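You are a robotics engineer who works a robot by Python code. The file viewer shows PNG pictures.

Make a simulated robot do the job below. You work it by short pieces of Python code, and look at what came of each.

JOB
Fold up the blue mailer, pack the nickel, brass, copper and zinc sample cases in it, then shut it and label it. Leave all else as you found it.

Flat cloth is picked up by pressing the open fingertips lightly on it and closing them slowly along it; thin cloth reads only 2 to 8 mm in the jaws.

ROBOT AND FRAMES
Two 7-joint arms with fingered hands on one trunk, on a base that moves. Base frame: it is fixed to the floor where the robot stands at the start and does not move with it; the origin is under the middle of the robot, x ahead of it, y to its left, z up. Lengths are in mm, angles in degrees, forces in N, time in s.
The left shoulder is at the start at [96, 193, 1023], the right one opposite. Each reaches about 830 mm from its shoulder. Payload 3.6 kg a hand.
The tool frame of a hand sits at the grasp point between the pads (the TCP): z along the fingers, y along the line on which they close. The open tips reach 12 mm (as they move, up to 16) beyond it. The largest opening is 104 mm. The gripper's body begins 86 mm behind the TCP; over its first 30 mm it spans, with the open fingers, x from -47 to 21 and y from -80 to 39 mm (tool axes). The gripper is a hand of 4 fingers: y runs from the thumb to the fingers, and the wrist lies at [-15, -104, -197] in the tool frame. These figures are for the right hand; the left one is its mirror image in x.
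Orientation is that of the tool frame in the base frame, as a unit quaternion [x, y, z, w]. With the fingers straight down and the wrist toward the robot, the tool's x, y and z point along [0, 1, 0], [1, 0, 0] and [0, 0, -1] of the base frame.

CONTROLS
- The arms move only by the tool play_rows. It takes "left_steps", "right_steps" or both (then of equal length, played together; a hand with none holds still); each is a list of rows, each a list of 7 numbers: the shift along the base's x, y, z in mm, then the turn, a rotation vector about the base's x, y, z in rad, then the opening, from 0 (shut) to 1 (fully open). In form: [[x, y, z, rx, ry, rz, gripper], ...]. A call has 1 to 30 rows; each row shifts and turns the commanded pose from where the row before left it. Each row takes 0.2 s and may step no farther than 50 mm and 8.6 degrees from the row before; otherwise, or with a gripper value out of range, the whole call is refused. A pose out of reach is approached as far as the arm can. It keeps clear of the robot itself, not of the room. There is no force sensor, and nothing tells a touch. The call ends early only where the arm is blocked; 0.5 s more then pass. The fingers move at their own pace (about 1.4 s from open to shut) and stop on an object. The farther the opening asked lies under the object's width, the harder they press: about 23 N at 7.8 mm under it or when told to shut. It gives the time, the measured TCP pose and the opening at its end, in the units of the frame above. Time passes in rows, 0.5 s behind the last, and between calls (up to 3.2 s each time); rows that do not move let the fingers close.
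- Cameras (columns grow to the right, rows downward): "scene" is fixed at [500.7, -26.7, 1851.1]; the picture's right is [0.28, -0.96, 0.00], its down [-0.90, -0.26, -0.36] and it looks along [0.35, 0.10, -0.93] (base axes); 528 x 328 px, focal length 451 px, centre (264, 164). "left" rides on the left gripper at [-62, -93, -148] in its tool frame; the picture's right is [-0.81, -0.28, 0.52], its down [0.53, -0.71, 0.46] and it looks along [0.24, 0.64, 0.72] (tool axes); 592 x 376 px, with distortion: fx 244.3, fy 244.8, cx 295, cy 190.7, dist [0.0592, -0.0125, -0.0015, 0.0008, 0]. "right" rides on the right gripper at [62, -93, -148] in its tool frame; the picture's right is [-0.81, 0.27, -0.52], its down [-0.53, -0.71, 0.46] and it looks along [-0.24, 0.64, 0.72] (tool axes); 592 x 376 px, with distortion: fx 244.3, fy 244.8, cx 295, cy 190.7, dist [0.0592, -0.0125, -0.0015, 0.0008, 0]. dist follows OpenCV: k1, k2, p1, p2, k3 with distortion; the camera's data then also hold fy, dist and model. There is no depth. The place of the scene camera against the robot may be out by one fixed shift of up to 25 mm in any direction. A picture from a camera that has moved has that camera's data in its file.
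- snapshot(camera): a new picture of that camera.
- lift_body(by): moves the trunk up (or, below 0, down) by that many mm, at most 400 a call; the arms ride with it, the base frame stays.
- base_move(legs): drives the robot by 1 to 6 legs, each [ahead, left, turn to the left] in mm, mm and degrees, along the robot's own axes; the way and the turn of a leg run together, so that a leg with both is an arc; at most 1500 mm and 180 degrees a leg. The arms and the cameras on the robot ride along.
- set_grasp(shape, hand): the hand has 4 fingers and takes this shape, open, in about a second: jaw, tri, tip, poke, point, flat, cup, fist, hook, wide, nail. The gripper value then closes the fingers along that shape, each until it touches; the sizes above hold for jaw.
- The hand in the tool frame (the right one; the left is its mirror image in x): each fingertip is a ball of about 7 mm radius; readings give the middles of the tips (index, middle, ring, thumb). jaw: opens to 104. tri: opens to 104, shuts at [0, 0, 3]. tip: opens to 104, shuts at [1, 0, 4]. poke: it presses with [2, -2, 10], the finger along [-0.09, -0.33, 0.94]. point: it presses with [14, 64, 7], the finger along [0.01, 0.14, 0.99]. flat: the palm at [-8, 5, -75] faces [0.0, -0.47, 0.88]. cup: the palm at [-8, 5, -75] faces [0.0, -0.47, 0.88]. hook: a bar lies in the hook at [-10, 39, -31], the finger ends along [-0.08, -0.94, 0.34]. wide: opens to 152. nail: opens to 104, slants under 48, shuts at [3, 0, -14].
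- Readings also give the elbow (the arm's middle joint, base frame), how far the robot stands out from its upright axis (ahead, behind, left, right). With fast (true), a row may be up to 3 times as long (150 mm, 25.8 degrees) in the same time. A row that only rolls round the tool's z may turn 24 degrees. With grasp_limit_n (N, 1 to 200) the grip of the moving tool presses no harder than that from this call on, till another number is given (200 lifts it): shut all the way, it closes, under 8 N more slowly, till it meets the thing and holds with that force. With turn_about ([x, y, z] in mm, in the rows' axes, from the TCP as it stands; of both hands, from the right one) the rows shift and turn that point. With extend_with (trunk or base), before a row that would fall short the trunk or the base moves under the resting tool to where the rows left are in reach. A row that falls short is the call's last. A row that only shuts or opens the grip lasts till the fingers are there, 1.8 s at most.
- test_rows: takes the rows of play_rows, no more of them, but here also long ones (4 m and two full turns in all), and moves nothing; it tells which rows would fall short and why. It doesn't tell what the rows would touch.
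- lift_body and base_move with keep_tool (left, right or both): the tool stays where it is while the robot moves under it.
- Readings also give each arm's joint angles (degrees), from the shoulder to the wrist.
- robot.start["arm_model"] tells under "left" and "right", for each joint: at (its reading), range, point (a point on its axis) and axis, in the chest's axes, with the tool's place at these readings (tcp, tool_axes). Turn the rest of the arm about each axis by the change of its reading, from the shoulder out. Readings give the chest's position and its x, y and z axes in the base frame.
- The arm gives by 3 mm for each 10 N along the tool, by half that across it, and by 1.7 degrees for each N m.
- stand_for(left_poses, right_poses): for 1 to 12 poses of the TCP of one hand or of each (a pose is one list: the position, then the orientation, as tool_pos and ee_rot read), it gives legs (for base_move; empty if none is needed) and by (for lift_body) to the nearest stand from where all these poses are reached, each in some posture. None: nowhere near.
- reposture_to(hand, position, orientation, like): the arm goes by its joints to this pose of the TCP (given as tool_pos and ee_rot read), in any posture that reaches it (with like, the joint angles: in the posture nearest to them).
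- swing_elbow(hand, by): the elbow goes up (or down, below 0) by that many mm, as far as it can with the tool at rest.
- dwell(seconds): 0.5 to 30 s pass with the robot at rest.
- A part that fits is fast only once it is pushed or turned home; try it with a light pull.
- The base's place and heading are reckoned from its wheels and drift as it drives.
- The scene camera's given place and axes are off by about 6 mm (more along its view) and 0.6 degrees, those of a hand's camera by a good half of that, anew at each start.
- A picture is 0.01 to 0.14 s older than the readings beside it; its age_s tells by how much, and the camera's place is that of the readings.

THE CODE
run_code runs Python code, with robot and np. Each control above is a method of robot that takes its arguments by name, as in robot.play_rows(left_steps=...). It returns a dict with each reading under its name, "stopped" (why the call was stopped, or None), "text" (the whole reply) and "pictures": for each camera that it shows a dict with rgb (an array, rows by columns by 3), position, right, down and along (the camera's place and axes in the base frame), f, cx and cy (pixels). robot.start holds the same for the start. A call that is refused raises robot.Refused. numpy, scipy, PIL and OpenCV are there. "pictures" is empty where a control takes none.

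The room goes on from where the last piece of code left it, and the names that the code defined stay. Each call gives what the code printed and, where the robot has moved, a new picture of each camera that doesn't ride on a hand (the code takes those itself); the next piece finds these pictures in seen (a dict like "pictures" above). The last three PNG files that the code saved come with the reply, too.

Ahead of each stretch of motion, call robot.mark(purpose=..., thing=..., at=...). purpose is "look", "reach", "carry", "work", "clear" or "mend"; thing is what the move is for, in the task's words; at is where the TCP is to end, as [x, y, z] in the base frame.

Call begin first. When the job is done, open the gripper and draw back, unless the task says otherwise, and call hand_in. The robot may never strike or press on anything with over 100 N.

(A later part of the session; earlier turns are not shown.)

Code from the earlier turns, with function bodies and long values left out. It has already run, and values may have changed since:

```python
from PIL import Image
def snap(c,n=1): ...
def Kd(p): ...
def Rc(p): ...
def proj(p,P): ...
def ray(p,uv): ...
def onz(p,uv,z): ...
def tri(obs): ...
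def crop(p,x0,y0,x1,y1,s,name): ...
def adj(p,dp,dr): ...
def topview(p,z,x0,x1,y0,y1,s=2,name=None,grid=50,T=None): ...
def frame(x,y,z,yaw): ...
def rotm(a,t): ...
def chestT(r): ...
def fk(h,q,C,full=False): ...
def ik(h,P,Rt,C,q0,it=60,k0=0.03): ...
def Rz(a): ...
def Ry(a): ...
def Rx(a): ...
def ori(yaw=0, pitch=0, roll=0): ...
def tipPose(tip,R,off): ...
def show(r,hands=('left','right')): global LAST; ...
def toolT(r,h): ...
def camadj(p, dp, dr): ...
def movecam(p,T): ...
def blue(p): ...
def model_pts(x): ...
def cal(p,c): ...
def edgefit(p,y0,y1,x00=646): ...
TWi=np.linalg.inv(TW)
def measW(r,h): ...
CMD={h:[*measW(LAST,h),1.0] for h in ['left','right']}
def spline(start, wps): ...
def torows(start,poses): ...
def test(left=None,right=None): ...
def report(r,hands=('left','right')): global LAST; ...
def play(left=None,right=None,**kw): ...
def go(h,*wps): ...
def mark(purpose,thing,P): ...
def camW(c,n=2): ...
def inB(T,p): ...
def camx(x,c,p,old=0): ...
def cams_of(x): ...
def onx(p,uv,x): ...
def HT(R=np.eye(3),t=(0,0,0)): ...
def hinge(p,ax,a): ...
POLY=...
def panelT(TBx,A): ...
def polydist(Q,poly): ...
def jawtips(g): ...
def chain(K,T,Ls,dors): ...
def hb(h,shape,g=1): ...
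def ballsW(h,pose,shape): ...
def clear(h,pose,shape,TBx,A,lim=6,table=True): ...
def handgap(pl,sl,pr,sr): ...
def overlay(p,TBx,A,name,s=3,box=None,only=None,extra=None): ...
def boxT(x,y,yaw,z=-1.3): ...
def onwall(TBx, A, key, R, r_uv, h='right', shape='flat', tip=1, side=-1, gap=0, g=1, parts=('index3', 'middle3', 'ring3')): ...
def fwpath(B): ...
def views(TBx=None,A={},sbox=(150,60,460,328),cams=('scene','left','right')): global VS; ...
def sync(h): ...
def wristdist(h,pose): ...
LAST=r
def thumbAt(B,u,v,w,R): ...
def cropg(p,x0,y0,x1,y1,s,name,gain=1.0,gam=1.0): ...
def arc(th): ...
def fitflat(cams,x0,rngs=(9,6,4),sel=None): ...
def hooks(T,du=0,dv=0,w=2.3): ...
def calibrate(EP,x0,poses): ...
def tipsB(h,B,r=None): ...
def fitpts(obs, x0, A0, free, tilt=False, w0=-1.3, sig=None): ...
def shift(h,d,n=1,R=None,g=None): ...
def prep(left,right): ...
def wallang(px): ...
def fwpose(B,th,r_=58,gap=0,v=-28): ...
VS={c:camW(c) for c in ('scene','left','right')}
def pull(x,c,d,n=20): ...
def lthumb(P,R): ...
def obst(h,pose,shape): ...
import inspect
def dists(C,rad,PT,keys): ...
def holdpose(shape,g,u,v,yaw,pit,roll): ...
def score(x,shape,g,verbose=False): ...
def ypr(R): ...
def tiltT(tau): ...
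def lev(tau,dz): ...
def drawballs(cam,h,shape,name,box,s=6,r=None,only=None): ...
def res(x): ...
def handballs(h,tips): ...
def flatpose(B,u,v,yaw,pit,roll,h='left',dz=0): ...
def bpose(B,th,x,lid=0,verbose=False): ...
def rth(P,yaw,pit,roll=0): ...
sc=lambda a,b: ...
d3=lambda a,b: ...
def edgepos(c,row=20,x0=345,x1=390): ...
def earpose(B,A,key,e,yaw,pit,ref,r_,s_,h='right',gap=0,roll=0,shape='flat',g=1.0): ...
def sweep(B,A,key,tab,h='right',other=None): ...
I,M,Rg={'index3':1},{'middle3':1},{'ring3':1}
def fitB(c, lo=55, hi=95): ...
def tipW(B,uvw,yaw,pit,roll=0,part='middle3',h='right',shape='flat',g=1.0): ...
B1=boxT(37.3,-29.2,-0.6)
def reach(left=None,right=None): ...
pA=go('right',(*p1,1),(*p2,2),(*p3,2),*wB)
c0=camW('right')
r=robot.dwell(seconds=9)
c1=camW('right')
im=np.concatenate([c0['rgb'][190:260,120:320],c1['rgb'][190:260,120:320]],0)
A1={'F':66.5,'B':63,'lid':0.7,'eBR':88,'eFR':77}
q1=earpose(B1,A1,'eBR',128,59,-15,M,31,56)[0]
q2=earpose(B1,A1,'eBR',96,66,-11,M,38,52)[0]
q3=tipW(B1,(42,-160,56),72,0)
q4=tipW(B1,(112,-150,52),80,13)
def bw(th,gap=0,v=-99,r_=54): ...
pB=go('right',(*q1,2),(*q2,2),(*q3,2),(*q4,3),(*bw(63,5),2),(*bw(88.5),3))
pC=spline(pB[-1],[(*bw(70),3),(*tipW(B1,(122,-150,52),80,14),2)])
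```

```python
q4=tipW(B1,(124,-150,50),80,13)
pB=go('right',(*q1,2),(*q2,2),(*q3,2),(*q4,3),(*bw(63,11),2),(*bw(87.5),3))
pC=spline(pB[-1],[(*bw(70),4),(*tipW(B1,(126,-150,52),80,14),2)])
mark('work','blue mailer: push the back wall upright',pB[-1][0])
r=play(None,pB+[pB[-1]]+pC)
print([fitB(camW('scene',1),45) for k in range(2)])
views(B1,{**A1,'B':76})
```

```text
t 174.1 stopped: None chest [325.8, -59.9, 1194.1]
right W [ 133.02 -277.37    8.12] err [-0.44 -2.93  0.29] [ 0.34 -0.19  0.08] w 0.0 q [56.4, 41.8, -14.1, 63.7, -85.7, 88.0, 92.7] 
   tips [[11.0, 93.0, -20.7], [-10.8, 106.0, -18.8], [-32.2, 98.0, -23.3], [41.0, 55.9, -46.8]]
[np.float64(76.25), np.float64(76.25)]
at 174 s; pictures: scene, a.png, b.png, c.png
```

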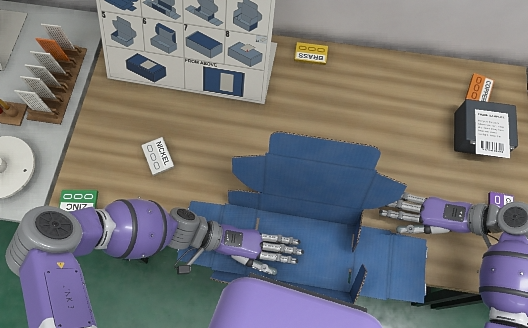

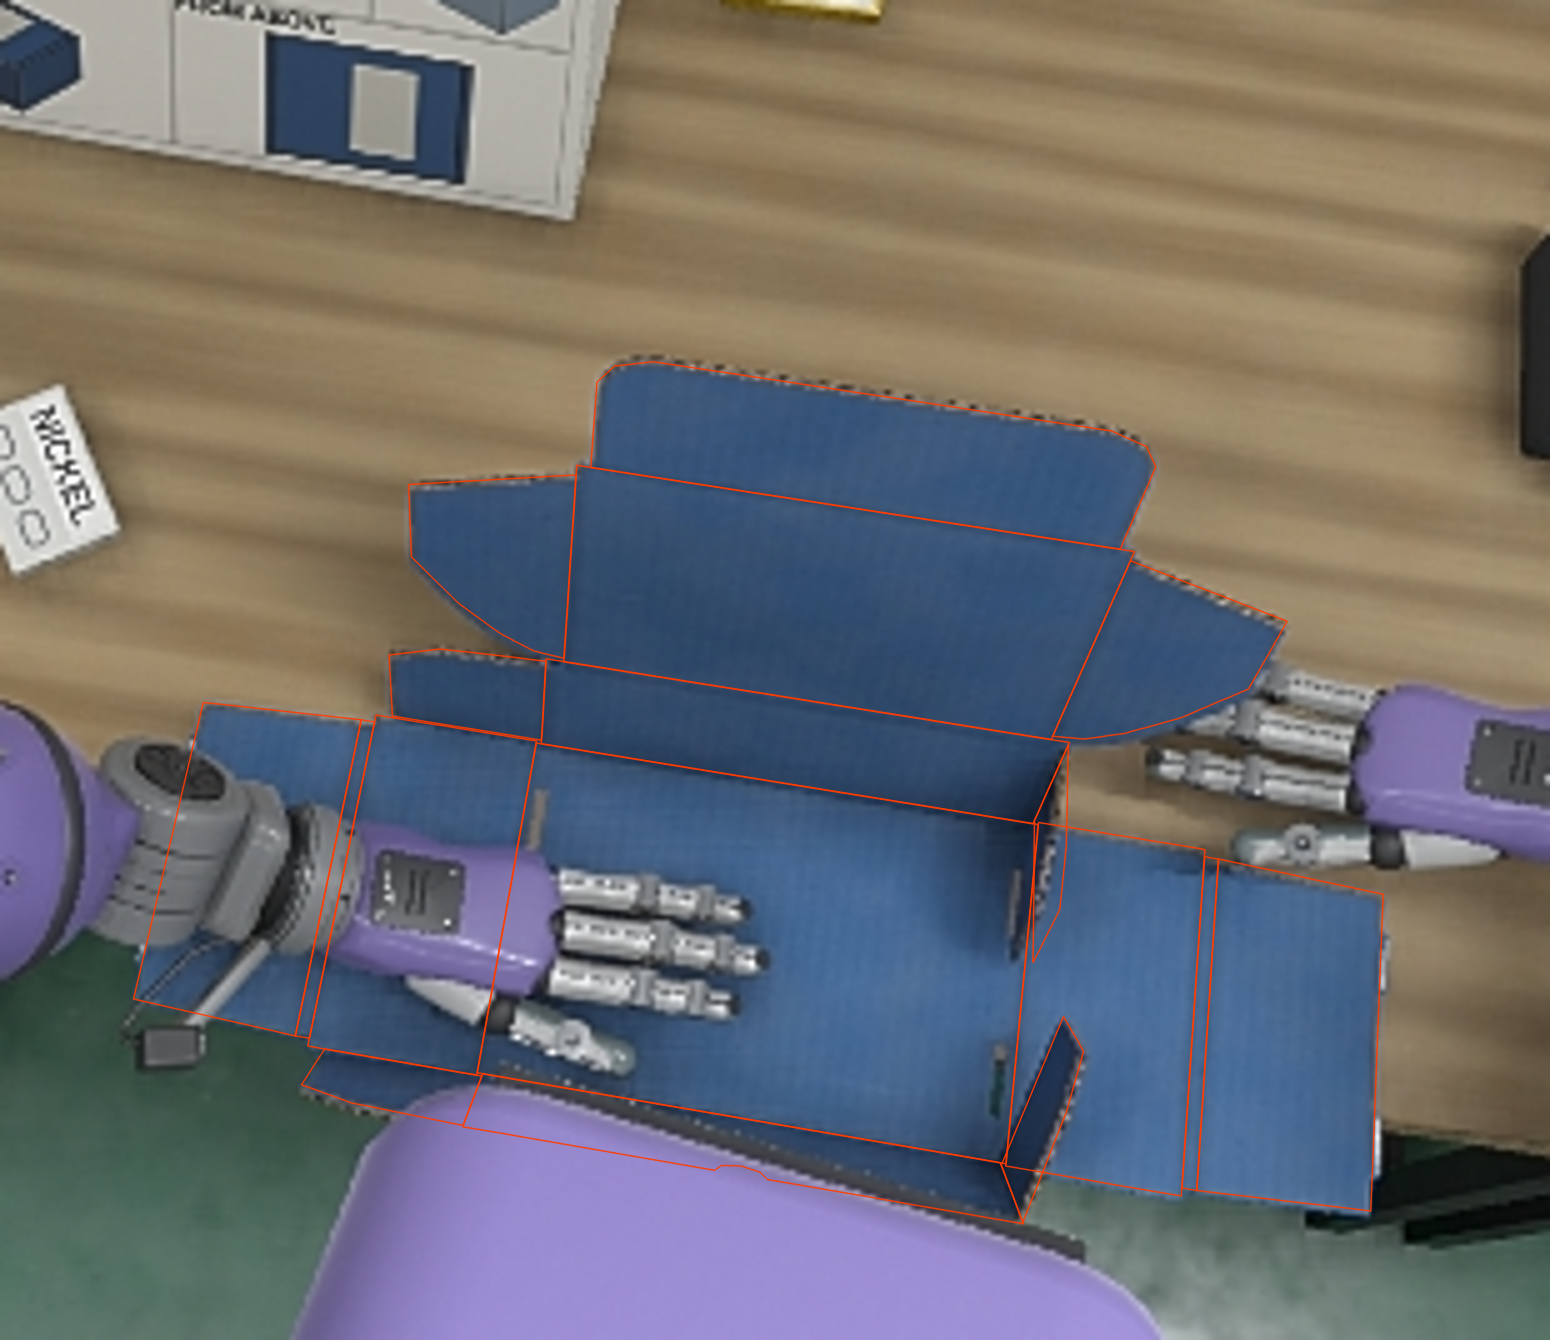

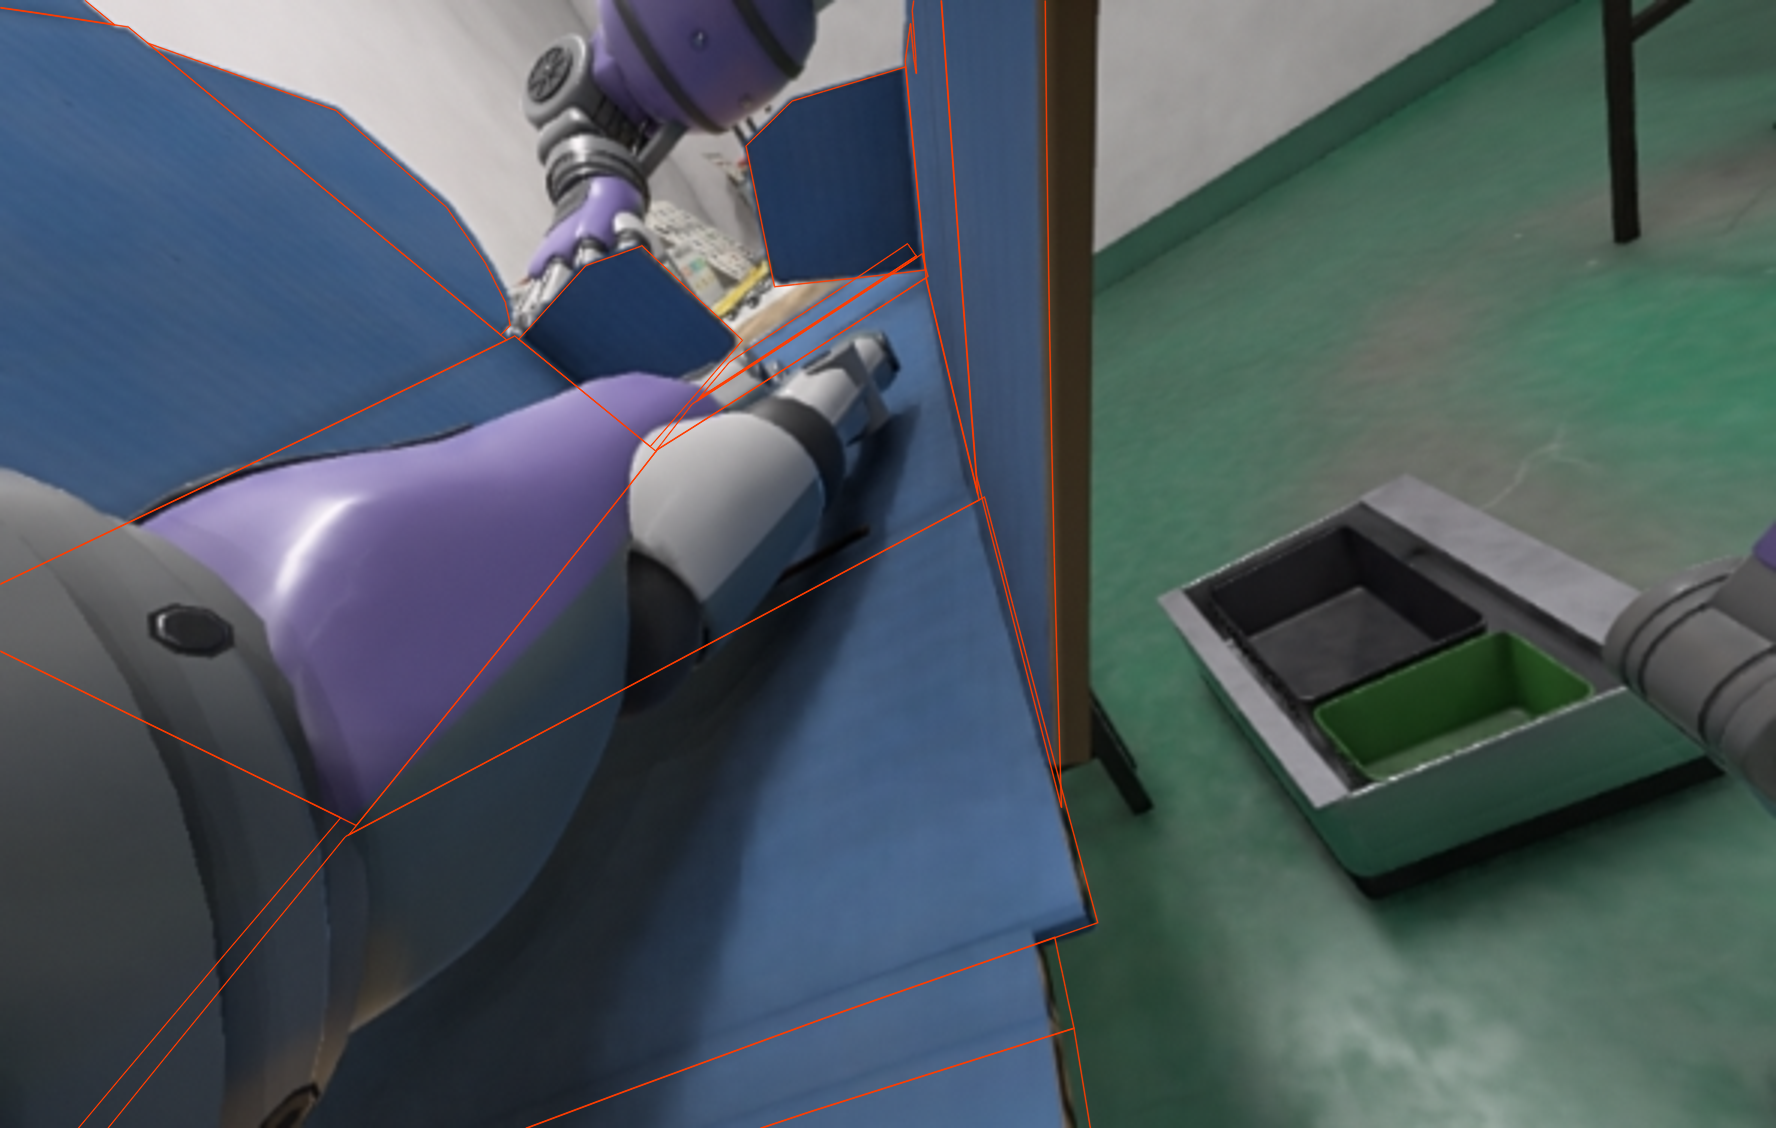

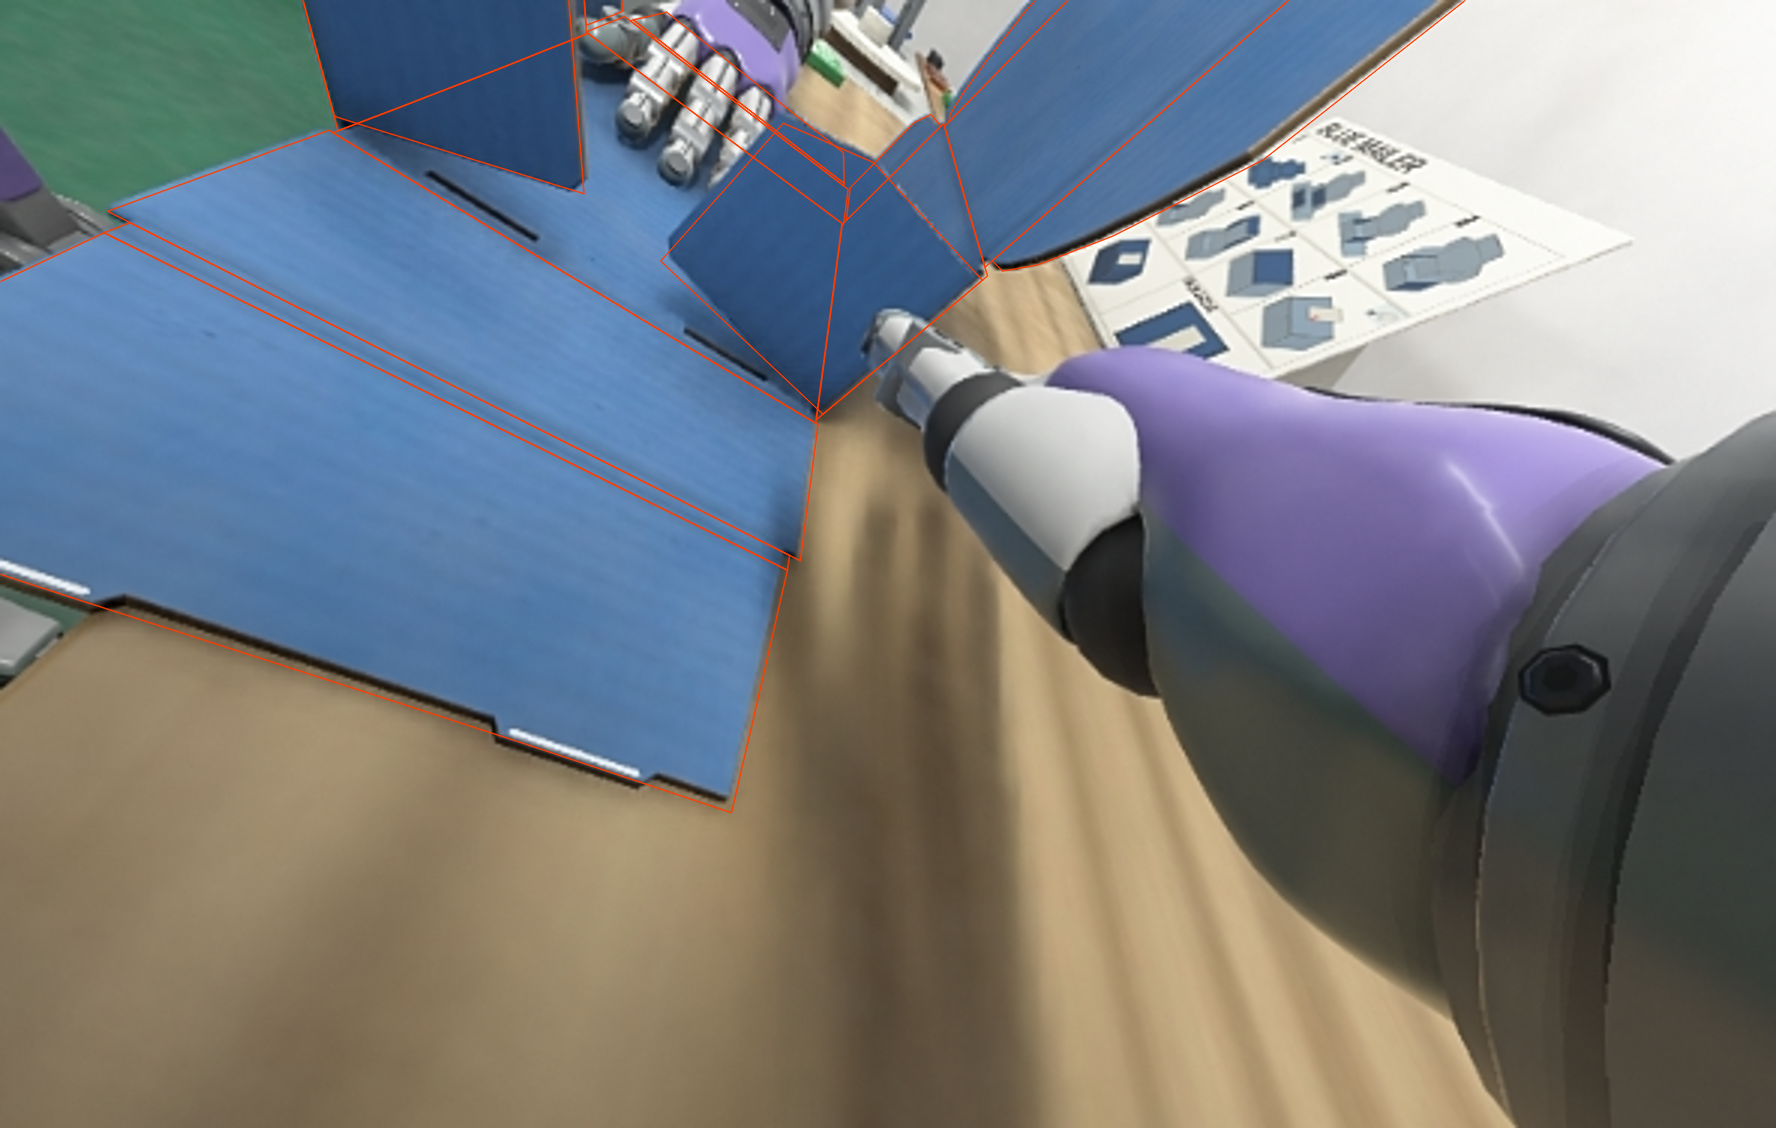

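```python
A1={'F':66.5,'B':76.3,'lid':0.7,'eBR':94,'eFR':77}
def lhold(yaw,pit,u,v,g=1.0,dz=0,roll=0,B=None):
    B=B1 if B is None else B
    R=B[:3,:3]@ori(yaw,pit,roll); o,nm=hb('left','jaw',g); return (inB(B,[u,v,8.5+dz])-R@o[nm=='middle3'][-1,:3],R,g)
def touchF(p):
    for th in np.arange(55,100,0.5):
        c=clear('left',p,'jaw',B1,{'F':th},lim=0.0,table=False)
        if 'F' not in c and 'eFL' not in c and th>=last[0]: return th,last[1]
        last[:]=[th,c.get('F',c.get('eFL'))]
for pit in (-8,-14,-20):
  for yaw in (-10,-20,-30,-40,-48):
    p=lhold(yaw,pit,-17,18); C,rad,nm=ballsW('left',p,'jaw'); res_=[]
    ths=np.arange(55,100,0.5); ds=[]
    for th in ths:
        PT=panelT(B1,{'F':th}); d=dists(C,rad,PT,('F','eFL')); d=np.minimum(d['F'],d['eFL']); ds.append((d.min(),nm[d.argmin()]))
    bad=[k for k in range(len(ths)) if ds[k][0]<0]
    k=bad[-1] if bad else 0
    print(pit,yaw,'wall pushed to',ths[k],ds[k][1],'clr at 90',round(ds[70][0],1),wristdist('left',p),((C[nm=='th3'][-1]-B1[:3,3])@B1[:3,:3]).round(0))
```

```text
-8 -10 wall pushed to 76.0 thball clr at 90 9.0 320 [-134.   28.   27.]
-8 -20 wall pushed to 79.0 thball clr at 90 7.9 311 [-130.   48.   27.]
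-8 -30 wall pushed to 83.5 thball clr at 90 5.0 308 [-123.   67.   27.]
-8 -40 wall pushed to 89.5 thball clr at 90 0.2 309 [-113.   85.   27.]
-8 -48 wall pushed to 94.5 thball clr at 90 -3.1 314 [-103.   98.   27.]
-14 -10 wall pushed to 69.0 th2 clr at 90 9.6 332 [-131.   28.   39.]
-14 -20 wall pushed to 71.5 th2 clr at 90 8.8 326 [-128.   47.   39.]
-14 -30 wall pushed to 76.5 th1 clr at 90 7.1 323 [-121.   66.   39.]
-14 -40 wall pushed to 83.5 th1 clr at 90 5.3 324 [-111.   83.   39.]
-14 -48 wall pushed to 89.5 th1 clr at 90 0.0 328 [-101.   96.   39.]
-20 -10 wall pushed to 70.0 th2 clr at 90 12.9 348 [-127.   27.   51.]
-20 -20 wall pushed to 72.0 th2 clr at 90 12.7 343 [-124.   46.   51.]
-20 -30 wall pushed to 77.0 th2 clr at 90 12.3 342 [-118.   64.   51.]
-20 -40 wall pushed to 83.0 th2 clr at 90 6.9 343 [-108.   81.   51.]
-20 -48 wall pushed to 89.5 th2 clr at 90 0.5 346 [-98.  93.  51.]
at 174 s; pictures: none, as the robot has not moved
```

```python
LH=lhold(-15,-15,-17,18)
Pm,Rm=measW(LAST,'left')
lup=(LH[0]+[2,6,92],B1[:3,:3]@ori(-26,-13),1.0)
pl=go('left',(Pm+[0,2,10],ori(-86,21,-4),1.0,2),(Pm+[-4,8,75],ori(-76,12,0),1.0,3),((Pm+lup[0])/2+[0,15,62],ori(-50,-2),1.0,4),(*lup,4))
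rs=(inB(B1,[-112,-350,-42]),B1[:3,:3]@ori(60,46),1.0)
pr=go('right',(*tipW(B1,(60,-235,72),74,18),4),(*tipW(B1,(-40,-285,72),64,30),4),(*rs,5))
for p in pl: print('L',p[0].round(0),wristdist('left',p),clear('left',p,'flat',B1,A1,lim=12),obst('left',p,'flat'))
print(clear('left',lup,'jaw',B1,A1,lim=30))
for p in pr: print('R',p[0].round(0),wristdist('right',p),clear('right',p,'flat',B1,A1,lim=15),obst('right',p,'flat'))
print(clear('right',rs,'jaw',B1,A1,lim=40))
print(reach(pl,pr))
```

```text
L [  9.  65. -58.] 448 {'base': (-7.7, 'middle3', 'in'), 'F': (8.0, 'th3', 'in'), 'oL': (2.3, 'thball', 'in'), 'table': (-7.3, 'middle3')} {}
L [ 10.  66. -44.] 436 {'base': (2.4, 'middle3', 'in'), 'table': (5.7, 'middle3')} {}
L [  9.  69. -25.] 414 {} {}
L [ 8. 71. -1.] 382 {} {}
L [ 6. 72. 21.] 351 {} {}
L [ 3. 70. 42.] 325 {} {}
L [-2. 64. 63.] 300 {} {}
L [-7. 56. 81.] 283 {} {}
L [-12.  47.  94.] 275 {} {}
L [-18.  36. 103.] 273 {} {}
L [-25.  22. 111.] 279 {} {}
L [-30.   8. 116.] 288 {} {}
L [-34.  -0. 118.] 295 {} {}
{}
R [ 123. -290.   11.] 536 {} {}
R [ 104. -312.   16.] 531 {} {}
R [  81. -336.   20.] 525 {} {}
R [  58. -352.   21.] 519 {} {}
R [  30. -363.   19.] 509 {} {}
R [  -4. -373.   15.] 502 {} {}
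R [ -34. -380.    9.] 499 {} {}
R [ -52. -382.    3.] 503 {} {}
R [ -60. -382.   -5.] 511 {} {}
R [ -68. -381.  -16.] 523 {} {}
R [ -73. -380.  -27.] 536 {} {}
R [ -77. -379.  -37.] 548 {} {}
R [ -78. -378.  -43.] 557 {} {}
{'iR': (32.6, 'index3', 'out'), 'table': (27.7, 'ring3')}
every row is in reach
at 174 s; pictures: scene
```

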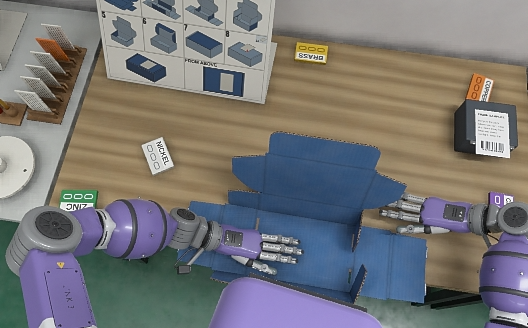

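```python
mark('reach','blue mailer: right side wall, and a hold on the base and front wall',pr[-1][0])
r=play(pl,pr)
r=robot.set_grasp(shape='jaw',hand='left'); r=robot.set_grasp(shape='jaw',hand='right'); report(r)
print([fitB(camW('scene',1),45) for k in range(2)])
views(B1,A1)
```

```text
t 177.8 stopped: None chest [326.4, -59.8, 1194.2]
left W [-34.97   2.2  118.02] err [-0.78  2.61 -0.38] [0.05 0.16 0.07] w 96.3 q [129.8, 20.7, -112.4, 133.1, 61.4, -68.1, 93.2] 
   tips [[-11.5, 95.9, -24.3], [10.4, 106.1, -19.0], [33.2, 96.9, -24.4], [-40.1, 57.4, -48.0]]
right W [ -80.27 -379.8   -44.38] err [-1.91 -1.79 -1.08] [ 0.11 -0.19 -0.26] w 0.0 q [10.2, 39.2, 26.6, 56.0, -54.7, 99.2, 64.6] 
   tips [[11.0, 93.0, -20.7], [-10.8, 106.0, -18.8], [-32.2, 98.0, -23.3], [41.0, 55.9, -46.8]]
t 179.6 stopped: None chest [326.4, -59.9, 1194.1]
left W [-34.96   2.3  118.02] err [-0.77  2.71 -0.38] [0.05 0.16 0.07] w 98.2 q [129.8, 20.7, -112.4, 133.1, 61.4, -68.1, 93.2] 
   tips [[-6.5, 57.3, 3.2], [11.5, 60.1, 4.5], [26.7, 59.7, -0.1], [-0.5, -59.6, 1.2]]
right W [ -80.04 -379.63  -44.38] err [-1.68 -1.62 -1.08] [-0.05 -0.18 -0.14] w 100.1 q [10.3, 39.2, 26.5, 56.0, -54.7, 99.2, 64.5] 
   tips [[6.1, 59.2, 2.6], [-11.1, 63.0, 3.9], [-27.4, 64.5, -0.8], [10.4, -52.3, 3.3]]
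[np.float64(75.25), np.float64(75.25)]
at 183 s; pictures: scene, a.png, b.png, c.png
```

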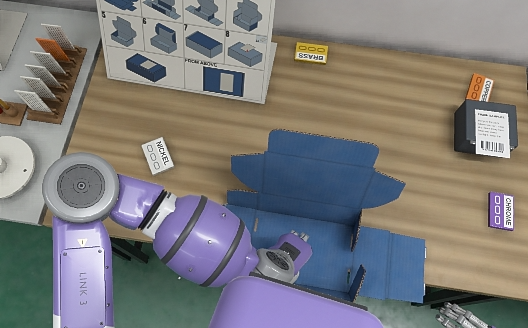

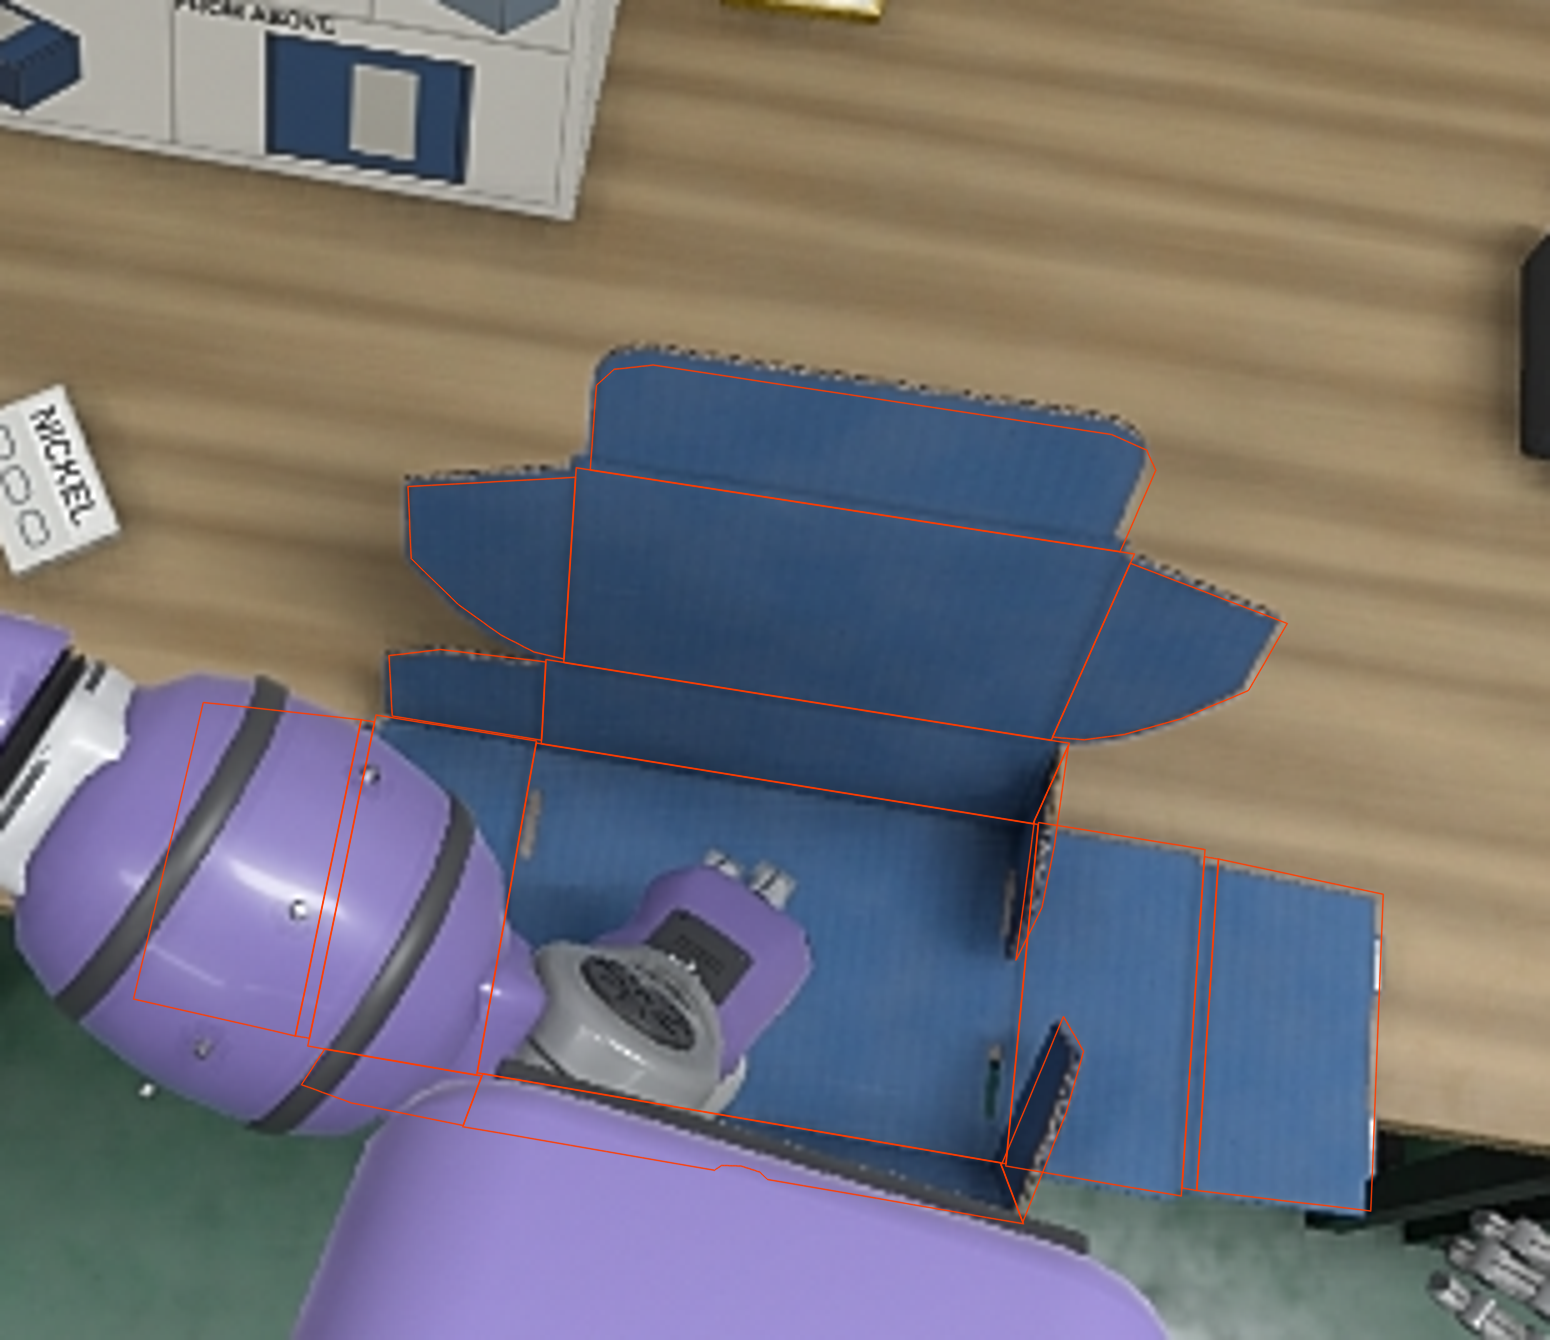

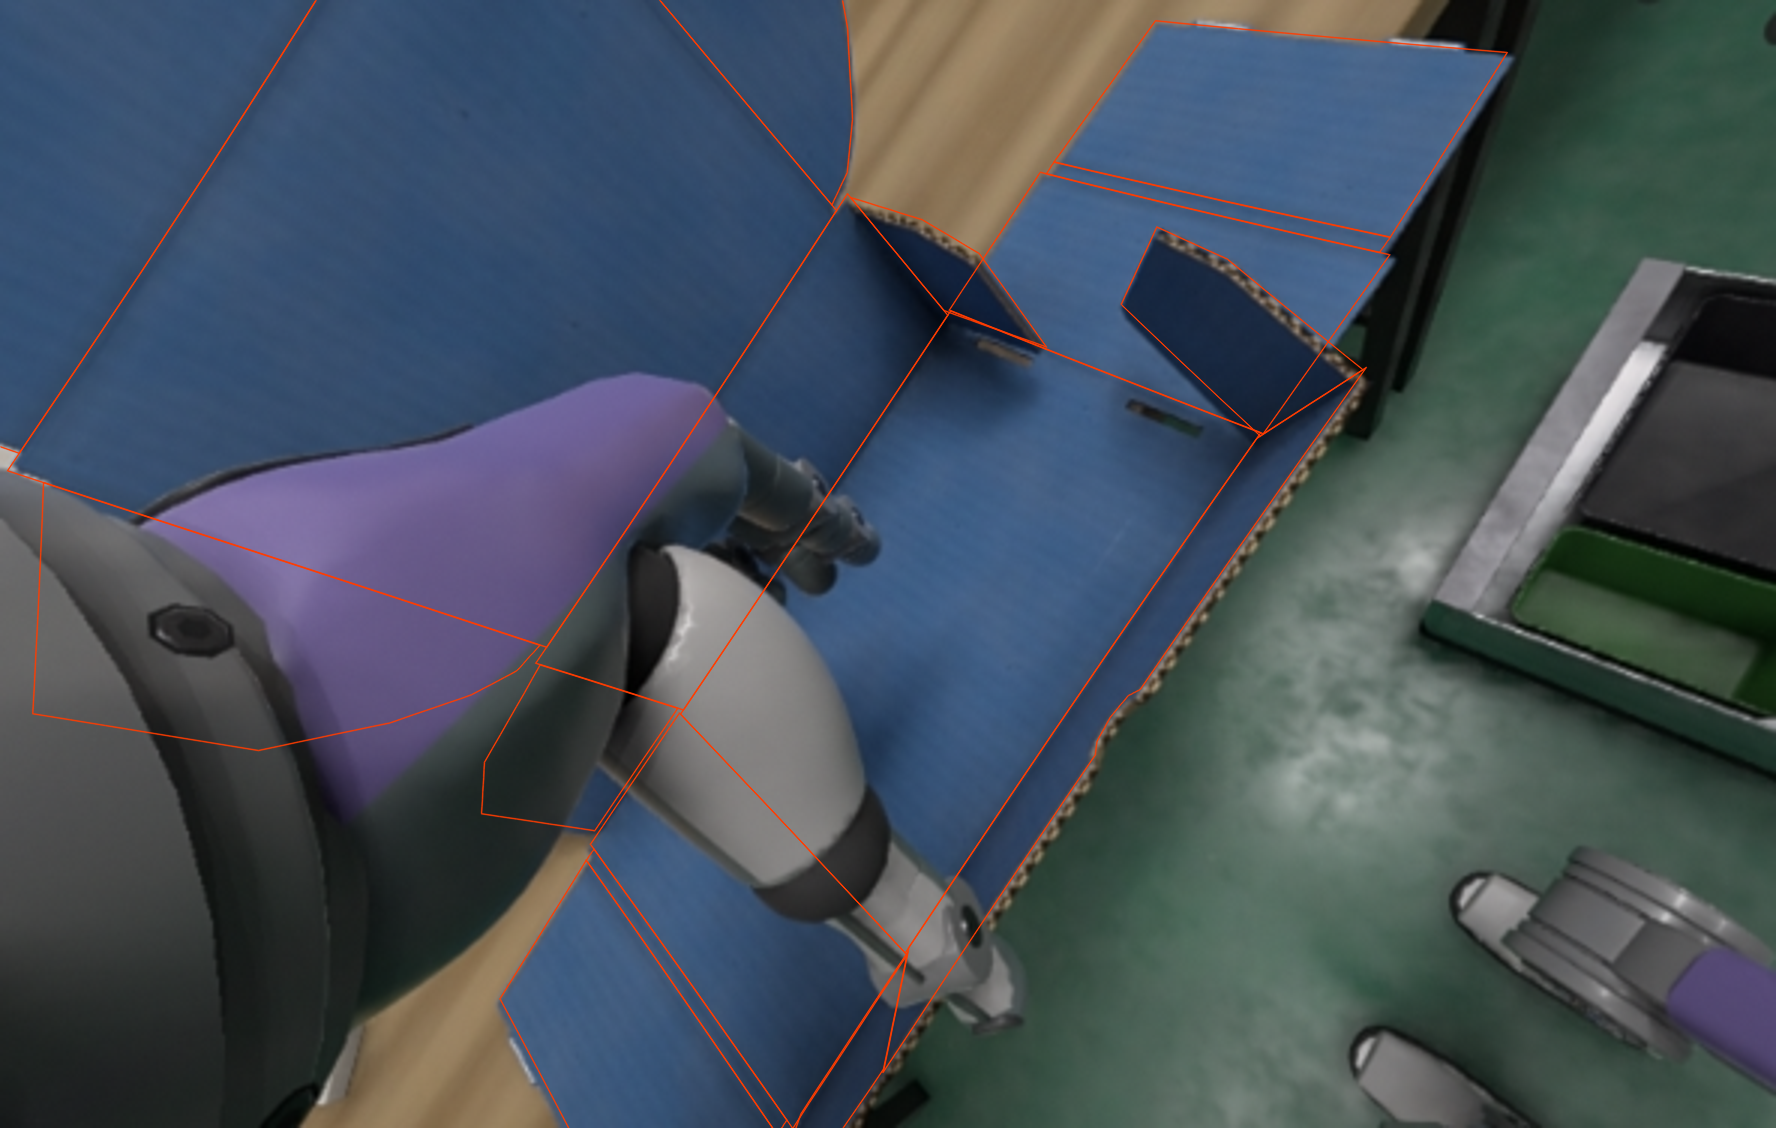

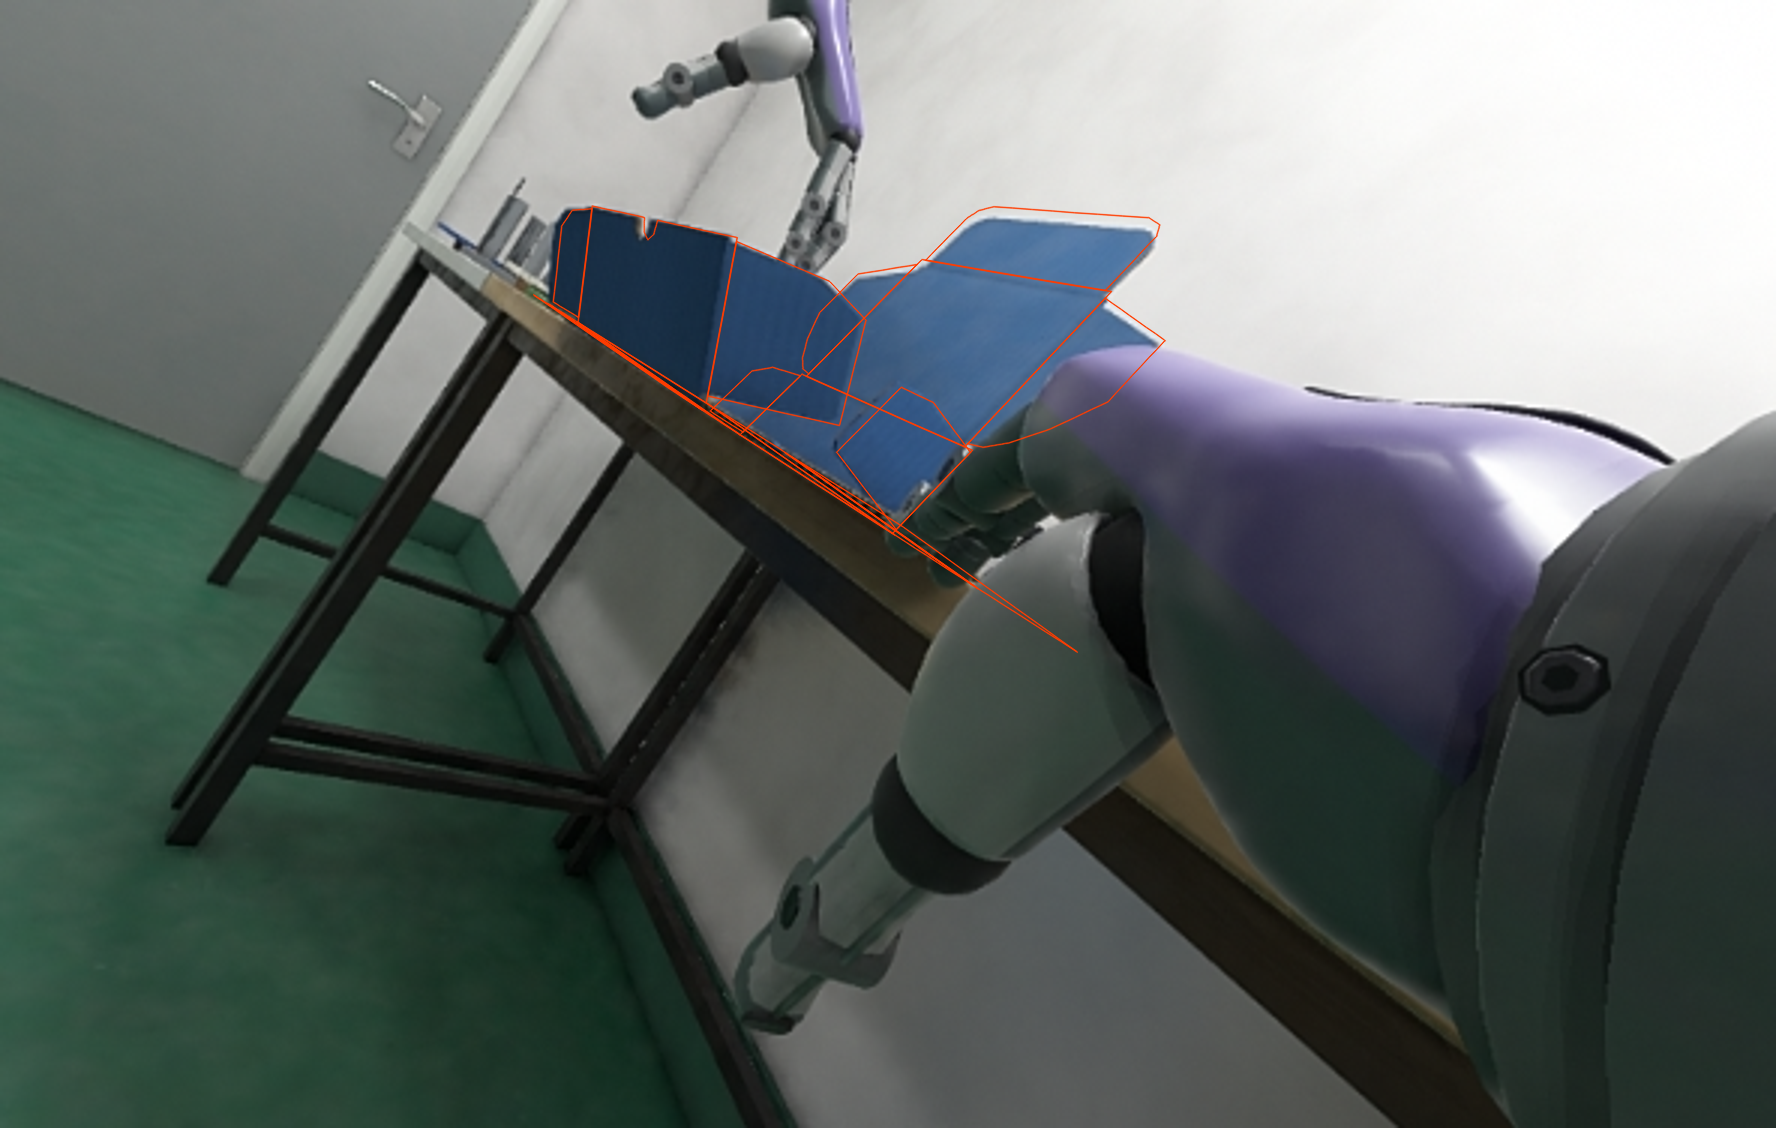

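```python
L_,R_,S_=VS['left'],VS['right'],VS['scene']
obs=[(L_,'iR',(-71,-279,1.5),d3(1514,60)),(L_,'iR',(71,-279,1.5),d3(1157,22)),(L_,'oR',(-78.5,-196.5,1.5),d3(1397,260)),(L_,'base',(-57,-108.8,1.5),d3(1199,436)),(L_,'iL',(71,279,1.5),d3(499,1001)),
 (S_,'iR',(71,-279,1.5),sc(1377,899)),(S_,'dL',(274.5,176,0),sc(405,479)),(S_,'eBL',(136.5,188.3,0),sc(386,652)),(S_,'dR',(274.5,-176,0),sc(1279,620)),(L_,'F',(-154.7,-116.5,0),d3(1361,385)),(L_,'F',(-154.7,-11,0),d3(1148,692)),(L_,'eFR',(-136.5,-188.3,0),d3(1158,233)),(L_,'eBR',(136.5,-188.3,0),d3(978,262))]
xb,A1=fitpts(obs,np.array([37,-28,-0.6]),A1,['B','F','eFR','eBR'])
B1=boxT(*xb)
def sideA(A,sd,o,b,fs=0.5): return {**A,'o'+sd:o,'s'+sd:b*fs,'i'+sd:b*(1-fs)}
def sidepose(B,A,sd,o,b,yaw,pit,g,u,r_,gap=0):
    h='right' if sd=='R' else 'left'; sg=-1 if sd=='R' else 1
    Ao=sideA(A,sd,o,b); T=panelT(B,Ao)['i'+sd]; ob,nm=hb(h,'jaw',g); R=B[:3,:3]@ori(-sg*yaw,pit)
    P=inB(T,[u,sg*(203+r_),-8.5])-R@ob[nm=='middle3'][-1,:3]
    Q=(ob[:,:3]@R.T+P-T[:3,3])@T[:3,:3]; d=polydist(Q[:,:2],POLY['i'+sd]); ok=(d<ob[:,3])&(Q[:,2]<22)&~np.char.startswith(nm,'th')
    need=np.where(ok,np.sqrt(np.maximum(ob[:,3]**2-d**2,0))+1.5+Q[:,2],-1e3); j=np.argmax(need)
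    P=P-T[:3,2]*(need[j]+gap); p=(P,R,g)
    return p,(str(nm[j]),round(Q[j,0]),round(abs(Q[j,1])-203)),Ao
tabS=[(0,60,57,.3,-62,52,8,4),(14,60,57,.3,-62,52,0,3),(32,63,57,.3,-57,54,0,2),(52,74,57,.36,-32,57,0,3),(72,84,58,.5,-8,59,0,3),(89,88,58,.62,4,60,0,3)]
wS=[]
for o,yaw,pit,g,u,r_,gap,n in tabS:
    p,i,Ao=sidepose(B1,A1,'R',o,0,yaw,pit,g,u,r_,gap); wS.append((*p,n))
    print(o,p[0].round(0),i,wristdist('right',p),clear('right',p,'jaw',B1,Ao,lim=25),obst('right',p,'jaw'))
pr=go('right',*wS)
LH=lhold(-15,-15,-17,18)
pl=go('left',(LH[0]+[0,1,62],B1[:3,:3]@ori(-17,-15),1.0,2),(LH[0]+[0,0,8],LH[1],1.0,3),(LH[0]+[0,0,-8],LH[1],1.0,2))
for p in pl: print('L',p[0].round(0),clear('left',p,'jaw',B1,A1,lim=12))
print(reach(pl,[tuple(CMD['right'])]*3+pr), inB(TWi,LAST['left_elbow']))
```

```text
pose [35.35, -27.11, -0.88] {'B': 75.3, 'F': 67.6, 'eFR': 76.2, 'eBR': 95.1} res [0.3, -1.5, 0.7, -0.3, -0.8, -0.1, -1.2, 1.5, -1.2, 0.7, 0.6, 0.2, 0.1, 0.5, -0.2, 0.6, 0.7, 0.4, 1.4, -3.0, -3.9, 2.0, 0.1, 0.1, -0.9, -0.6]
0 [ -49. -290.  -62.] ('ring2', -53, 70) 553 {'iR': (-8.3, 'middle1', 'out'), 'table': (12.4, 'ring3')} {}
14 [ -49. -295.  -21.] ('middle2', -68, 69) 525 {'iR': (-5.4, 'middle2', 'out'), 'table': (12.2, 'ring3')} {}
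32 [ -43. -288.   30.] ('middle2', -63, 79) 493 {'iR': (-0.0, 'middle2', 'out')} {}
52 [ -16. -262.   80.] ('middle2', -33, 73) 482 {'iR': (-0.0, 'middle2', 'out')} {}
72 [  11. -221.  107.] ('middle2', -9, 78) 485 {'iR': (-0.0, 'middle2', 'out')} {}
89 [  25. -182.  112.] ('index3', -13, 60) 482 {'iR': (0.0, 'index3', 'out')} {}
L [-36.  -2. 106.] {}
L [-38.  -3.  88.] {}
L [-38.  -3.  70.] {}
L [-38.  -4.  50.] {'F': (9.1, 'th3', 'out')}
L [-38.  -4.  34.] {'base': (8.0, 'middle3', 'in'), 'F': (1.7, 'th2', 'out'), 'table': (11.3, 'middle3')}
L [-38.  -4.  24.] {'base': (-2.4, 'middle3', 'in'), 'F': (-3.5, 'th2', 'out'), 'table': (0.9, 'middle3')}
L [-38.  -4.  18.] {'base': (-7.0, 'index3', 'in'), 'F': (-5.5, 'th1', 'out'), 'table': (-4.7, 'middle3')}
every row is in reach [-14.54 304.14 439.02]
at 186 s; pictures: scene
```

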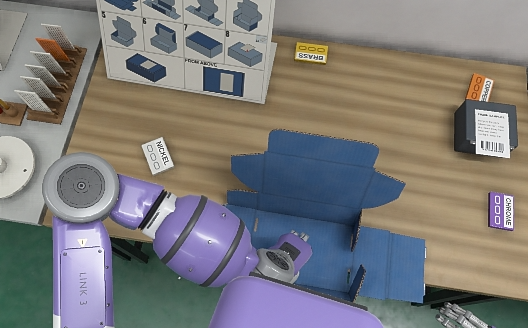

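```python
src=inspect.getsource(sidepose).replace('(Q[:,2]<22)','(Q[:,2]<(60 if b<20 else 22))'); exec(src)
tabS=[(0,60,57,.3,-60,56,6,4),(14,60,57,.3,-60,55,0,2),(32,63,57,.3,-56,55,0,2),(52,74,57,.36,-32,57,0,3),(72,84,58,.5,-8,59,0,3),(89,88,58,.62,4,60,0,3)]
wS=[]
for o,yaw,pit,g,u,r_,gap,n in tabS:
    p,i,Ao=sidepose(B1,A1,'R',o,0,yaw,pit,g,u,r_,gap); wS.append((*p,n))
    print(o,p[0].round(0),i,wristdist('right',p),clear('right',p,'jaw',B1,Ao,lim=25),obst('right',p,'jaw'))
w0=((CMD['right'][0]+wS[0][0])/2+[-6,-12,-14],B1[:3,:3]@ori(60,53),.5,3)
wS[0]=(*wS[0][:3],2)
pr=go('right',w0,*wS)
for p in pr[:8]: print(p[0].round(0),round(p[2],2),wristdist('right',p),clear('right',p,'jaw',B1,A1,lim=14))
print(reach(pl,[tuple(CMD['right'])]*2+pr))
```

```text
0 [ -47. -294.  -78.] ('middle1', -71, 75) 568 {'iR': (6.0, 'middle1', 'out'), 'table': (12.2, 'ring2')} {}
14 [ -47. -300.  -28.] ('middle1', -71, 83) 534 {'iR': (-0.0, 'middle1', 'out'), 'table': (10.3, 'ring3')} {}
32 [ -42. -289.   31.] ('middle2', -62, 80) 493 {'iR': (-0.0, 'middle2', 'out')} {}
52 [ -16. -262.   80.] ('middle2', -33, 73) 482 {'iR': (-0.0, 'middle2', 'out')} {}
72 [  11. -221.  107.] ('middle2', -9, 78) 485 {'iR': (-0.0, 'middle2', 'out')} {}
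89 [  25. -182.  112.] ('index3', -13, 60) 482 {'iR': (0.0, 'index3', 'out')} {}
[ -77. -374.  -53.] 0.83 565 {}
[ -73. -363.  -66.] 0.67 575 {}
[ -69. -348.  -74.] 0.5 580 {}
[ -56. -317.  -77.] 0.4 574 {}
[ -47. -294.  -78.] 0.3 568 {'iR': (6.0, 'middle1', 'out'), 'table': (12.2, 'ring2')}
[ -47. -297.  -59.] 0.3 556 {'iR': (-8.5, 'middle1', 'in'), 'table': (10.4, 'ring3')}
[ -47. -300.  -28.] 0.3 534 {'iR': (-7.3, 'ring3', 'out'), 'table': (10.3, 'ring3')}
[ -45. -296.    3.] 0.3 512 {'iR': (10.7, 'th3', 'out')}
every row is in reach
at 188 s; pictures: scene
```

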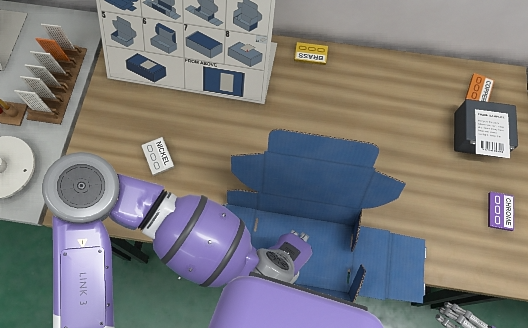

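```python
p,i,Ao=sidepose(B1,A1,'R',87,0,88,58,.62,4,60); wS[-1]=(*p,3)
pr=[tuple(CMD['right'])]*3+go('right',w0,*wS)
mark('work','blue mailer: raise the right side wall',pr[-1][0])
r=play(pl,pr)
print([fitB(camW('scene',1),45) for k in range(1)])
views(B1,{**Ao,'F':71,'eFR':88})
```

```text
t 193.6 stopped: None chest [323.4, -60.6, 1193.9]
left W [-35.23  -2.61  25.52] err [2.79 1.35 7.12] [-0.03 -1.51  0.22] w 103.7 q [116.7, 14.7, -120.1, 125.8, 47.0, -71.9, 107.8] 
   tips [[-6.5, 57.3, 3.2], [11.0, 58.3, 4.2], [26.7, 59.7, -0.1], [0.6, -58.7, 1.6]]
right W [  22.11 -190.    111.42] err [-3.   -2.61 -0.55] [ 0.08 -0.32 -0.16] w 64.4 q [31.3, 36.0, 6.1, 83.9, -49.5, 94.9, 93.4] 
   tips [[5.9, 40.8, 4.1], [-11.5, 40.5, 3.6], [-27.8, 38.3, -0.2], [0.5, -40.4, 3.5]]
[np.float64(74.5)]
at 194 s; pictures: scene, a.png, b.png, c.png
```

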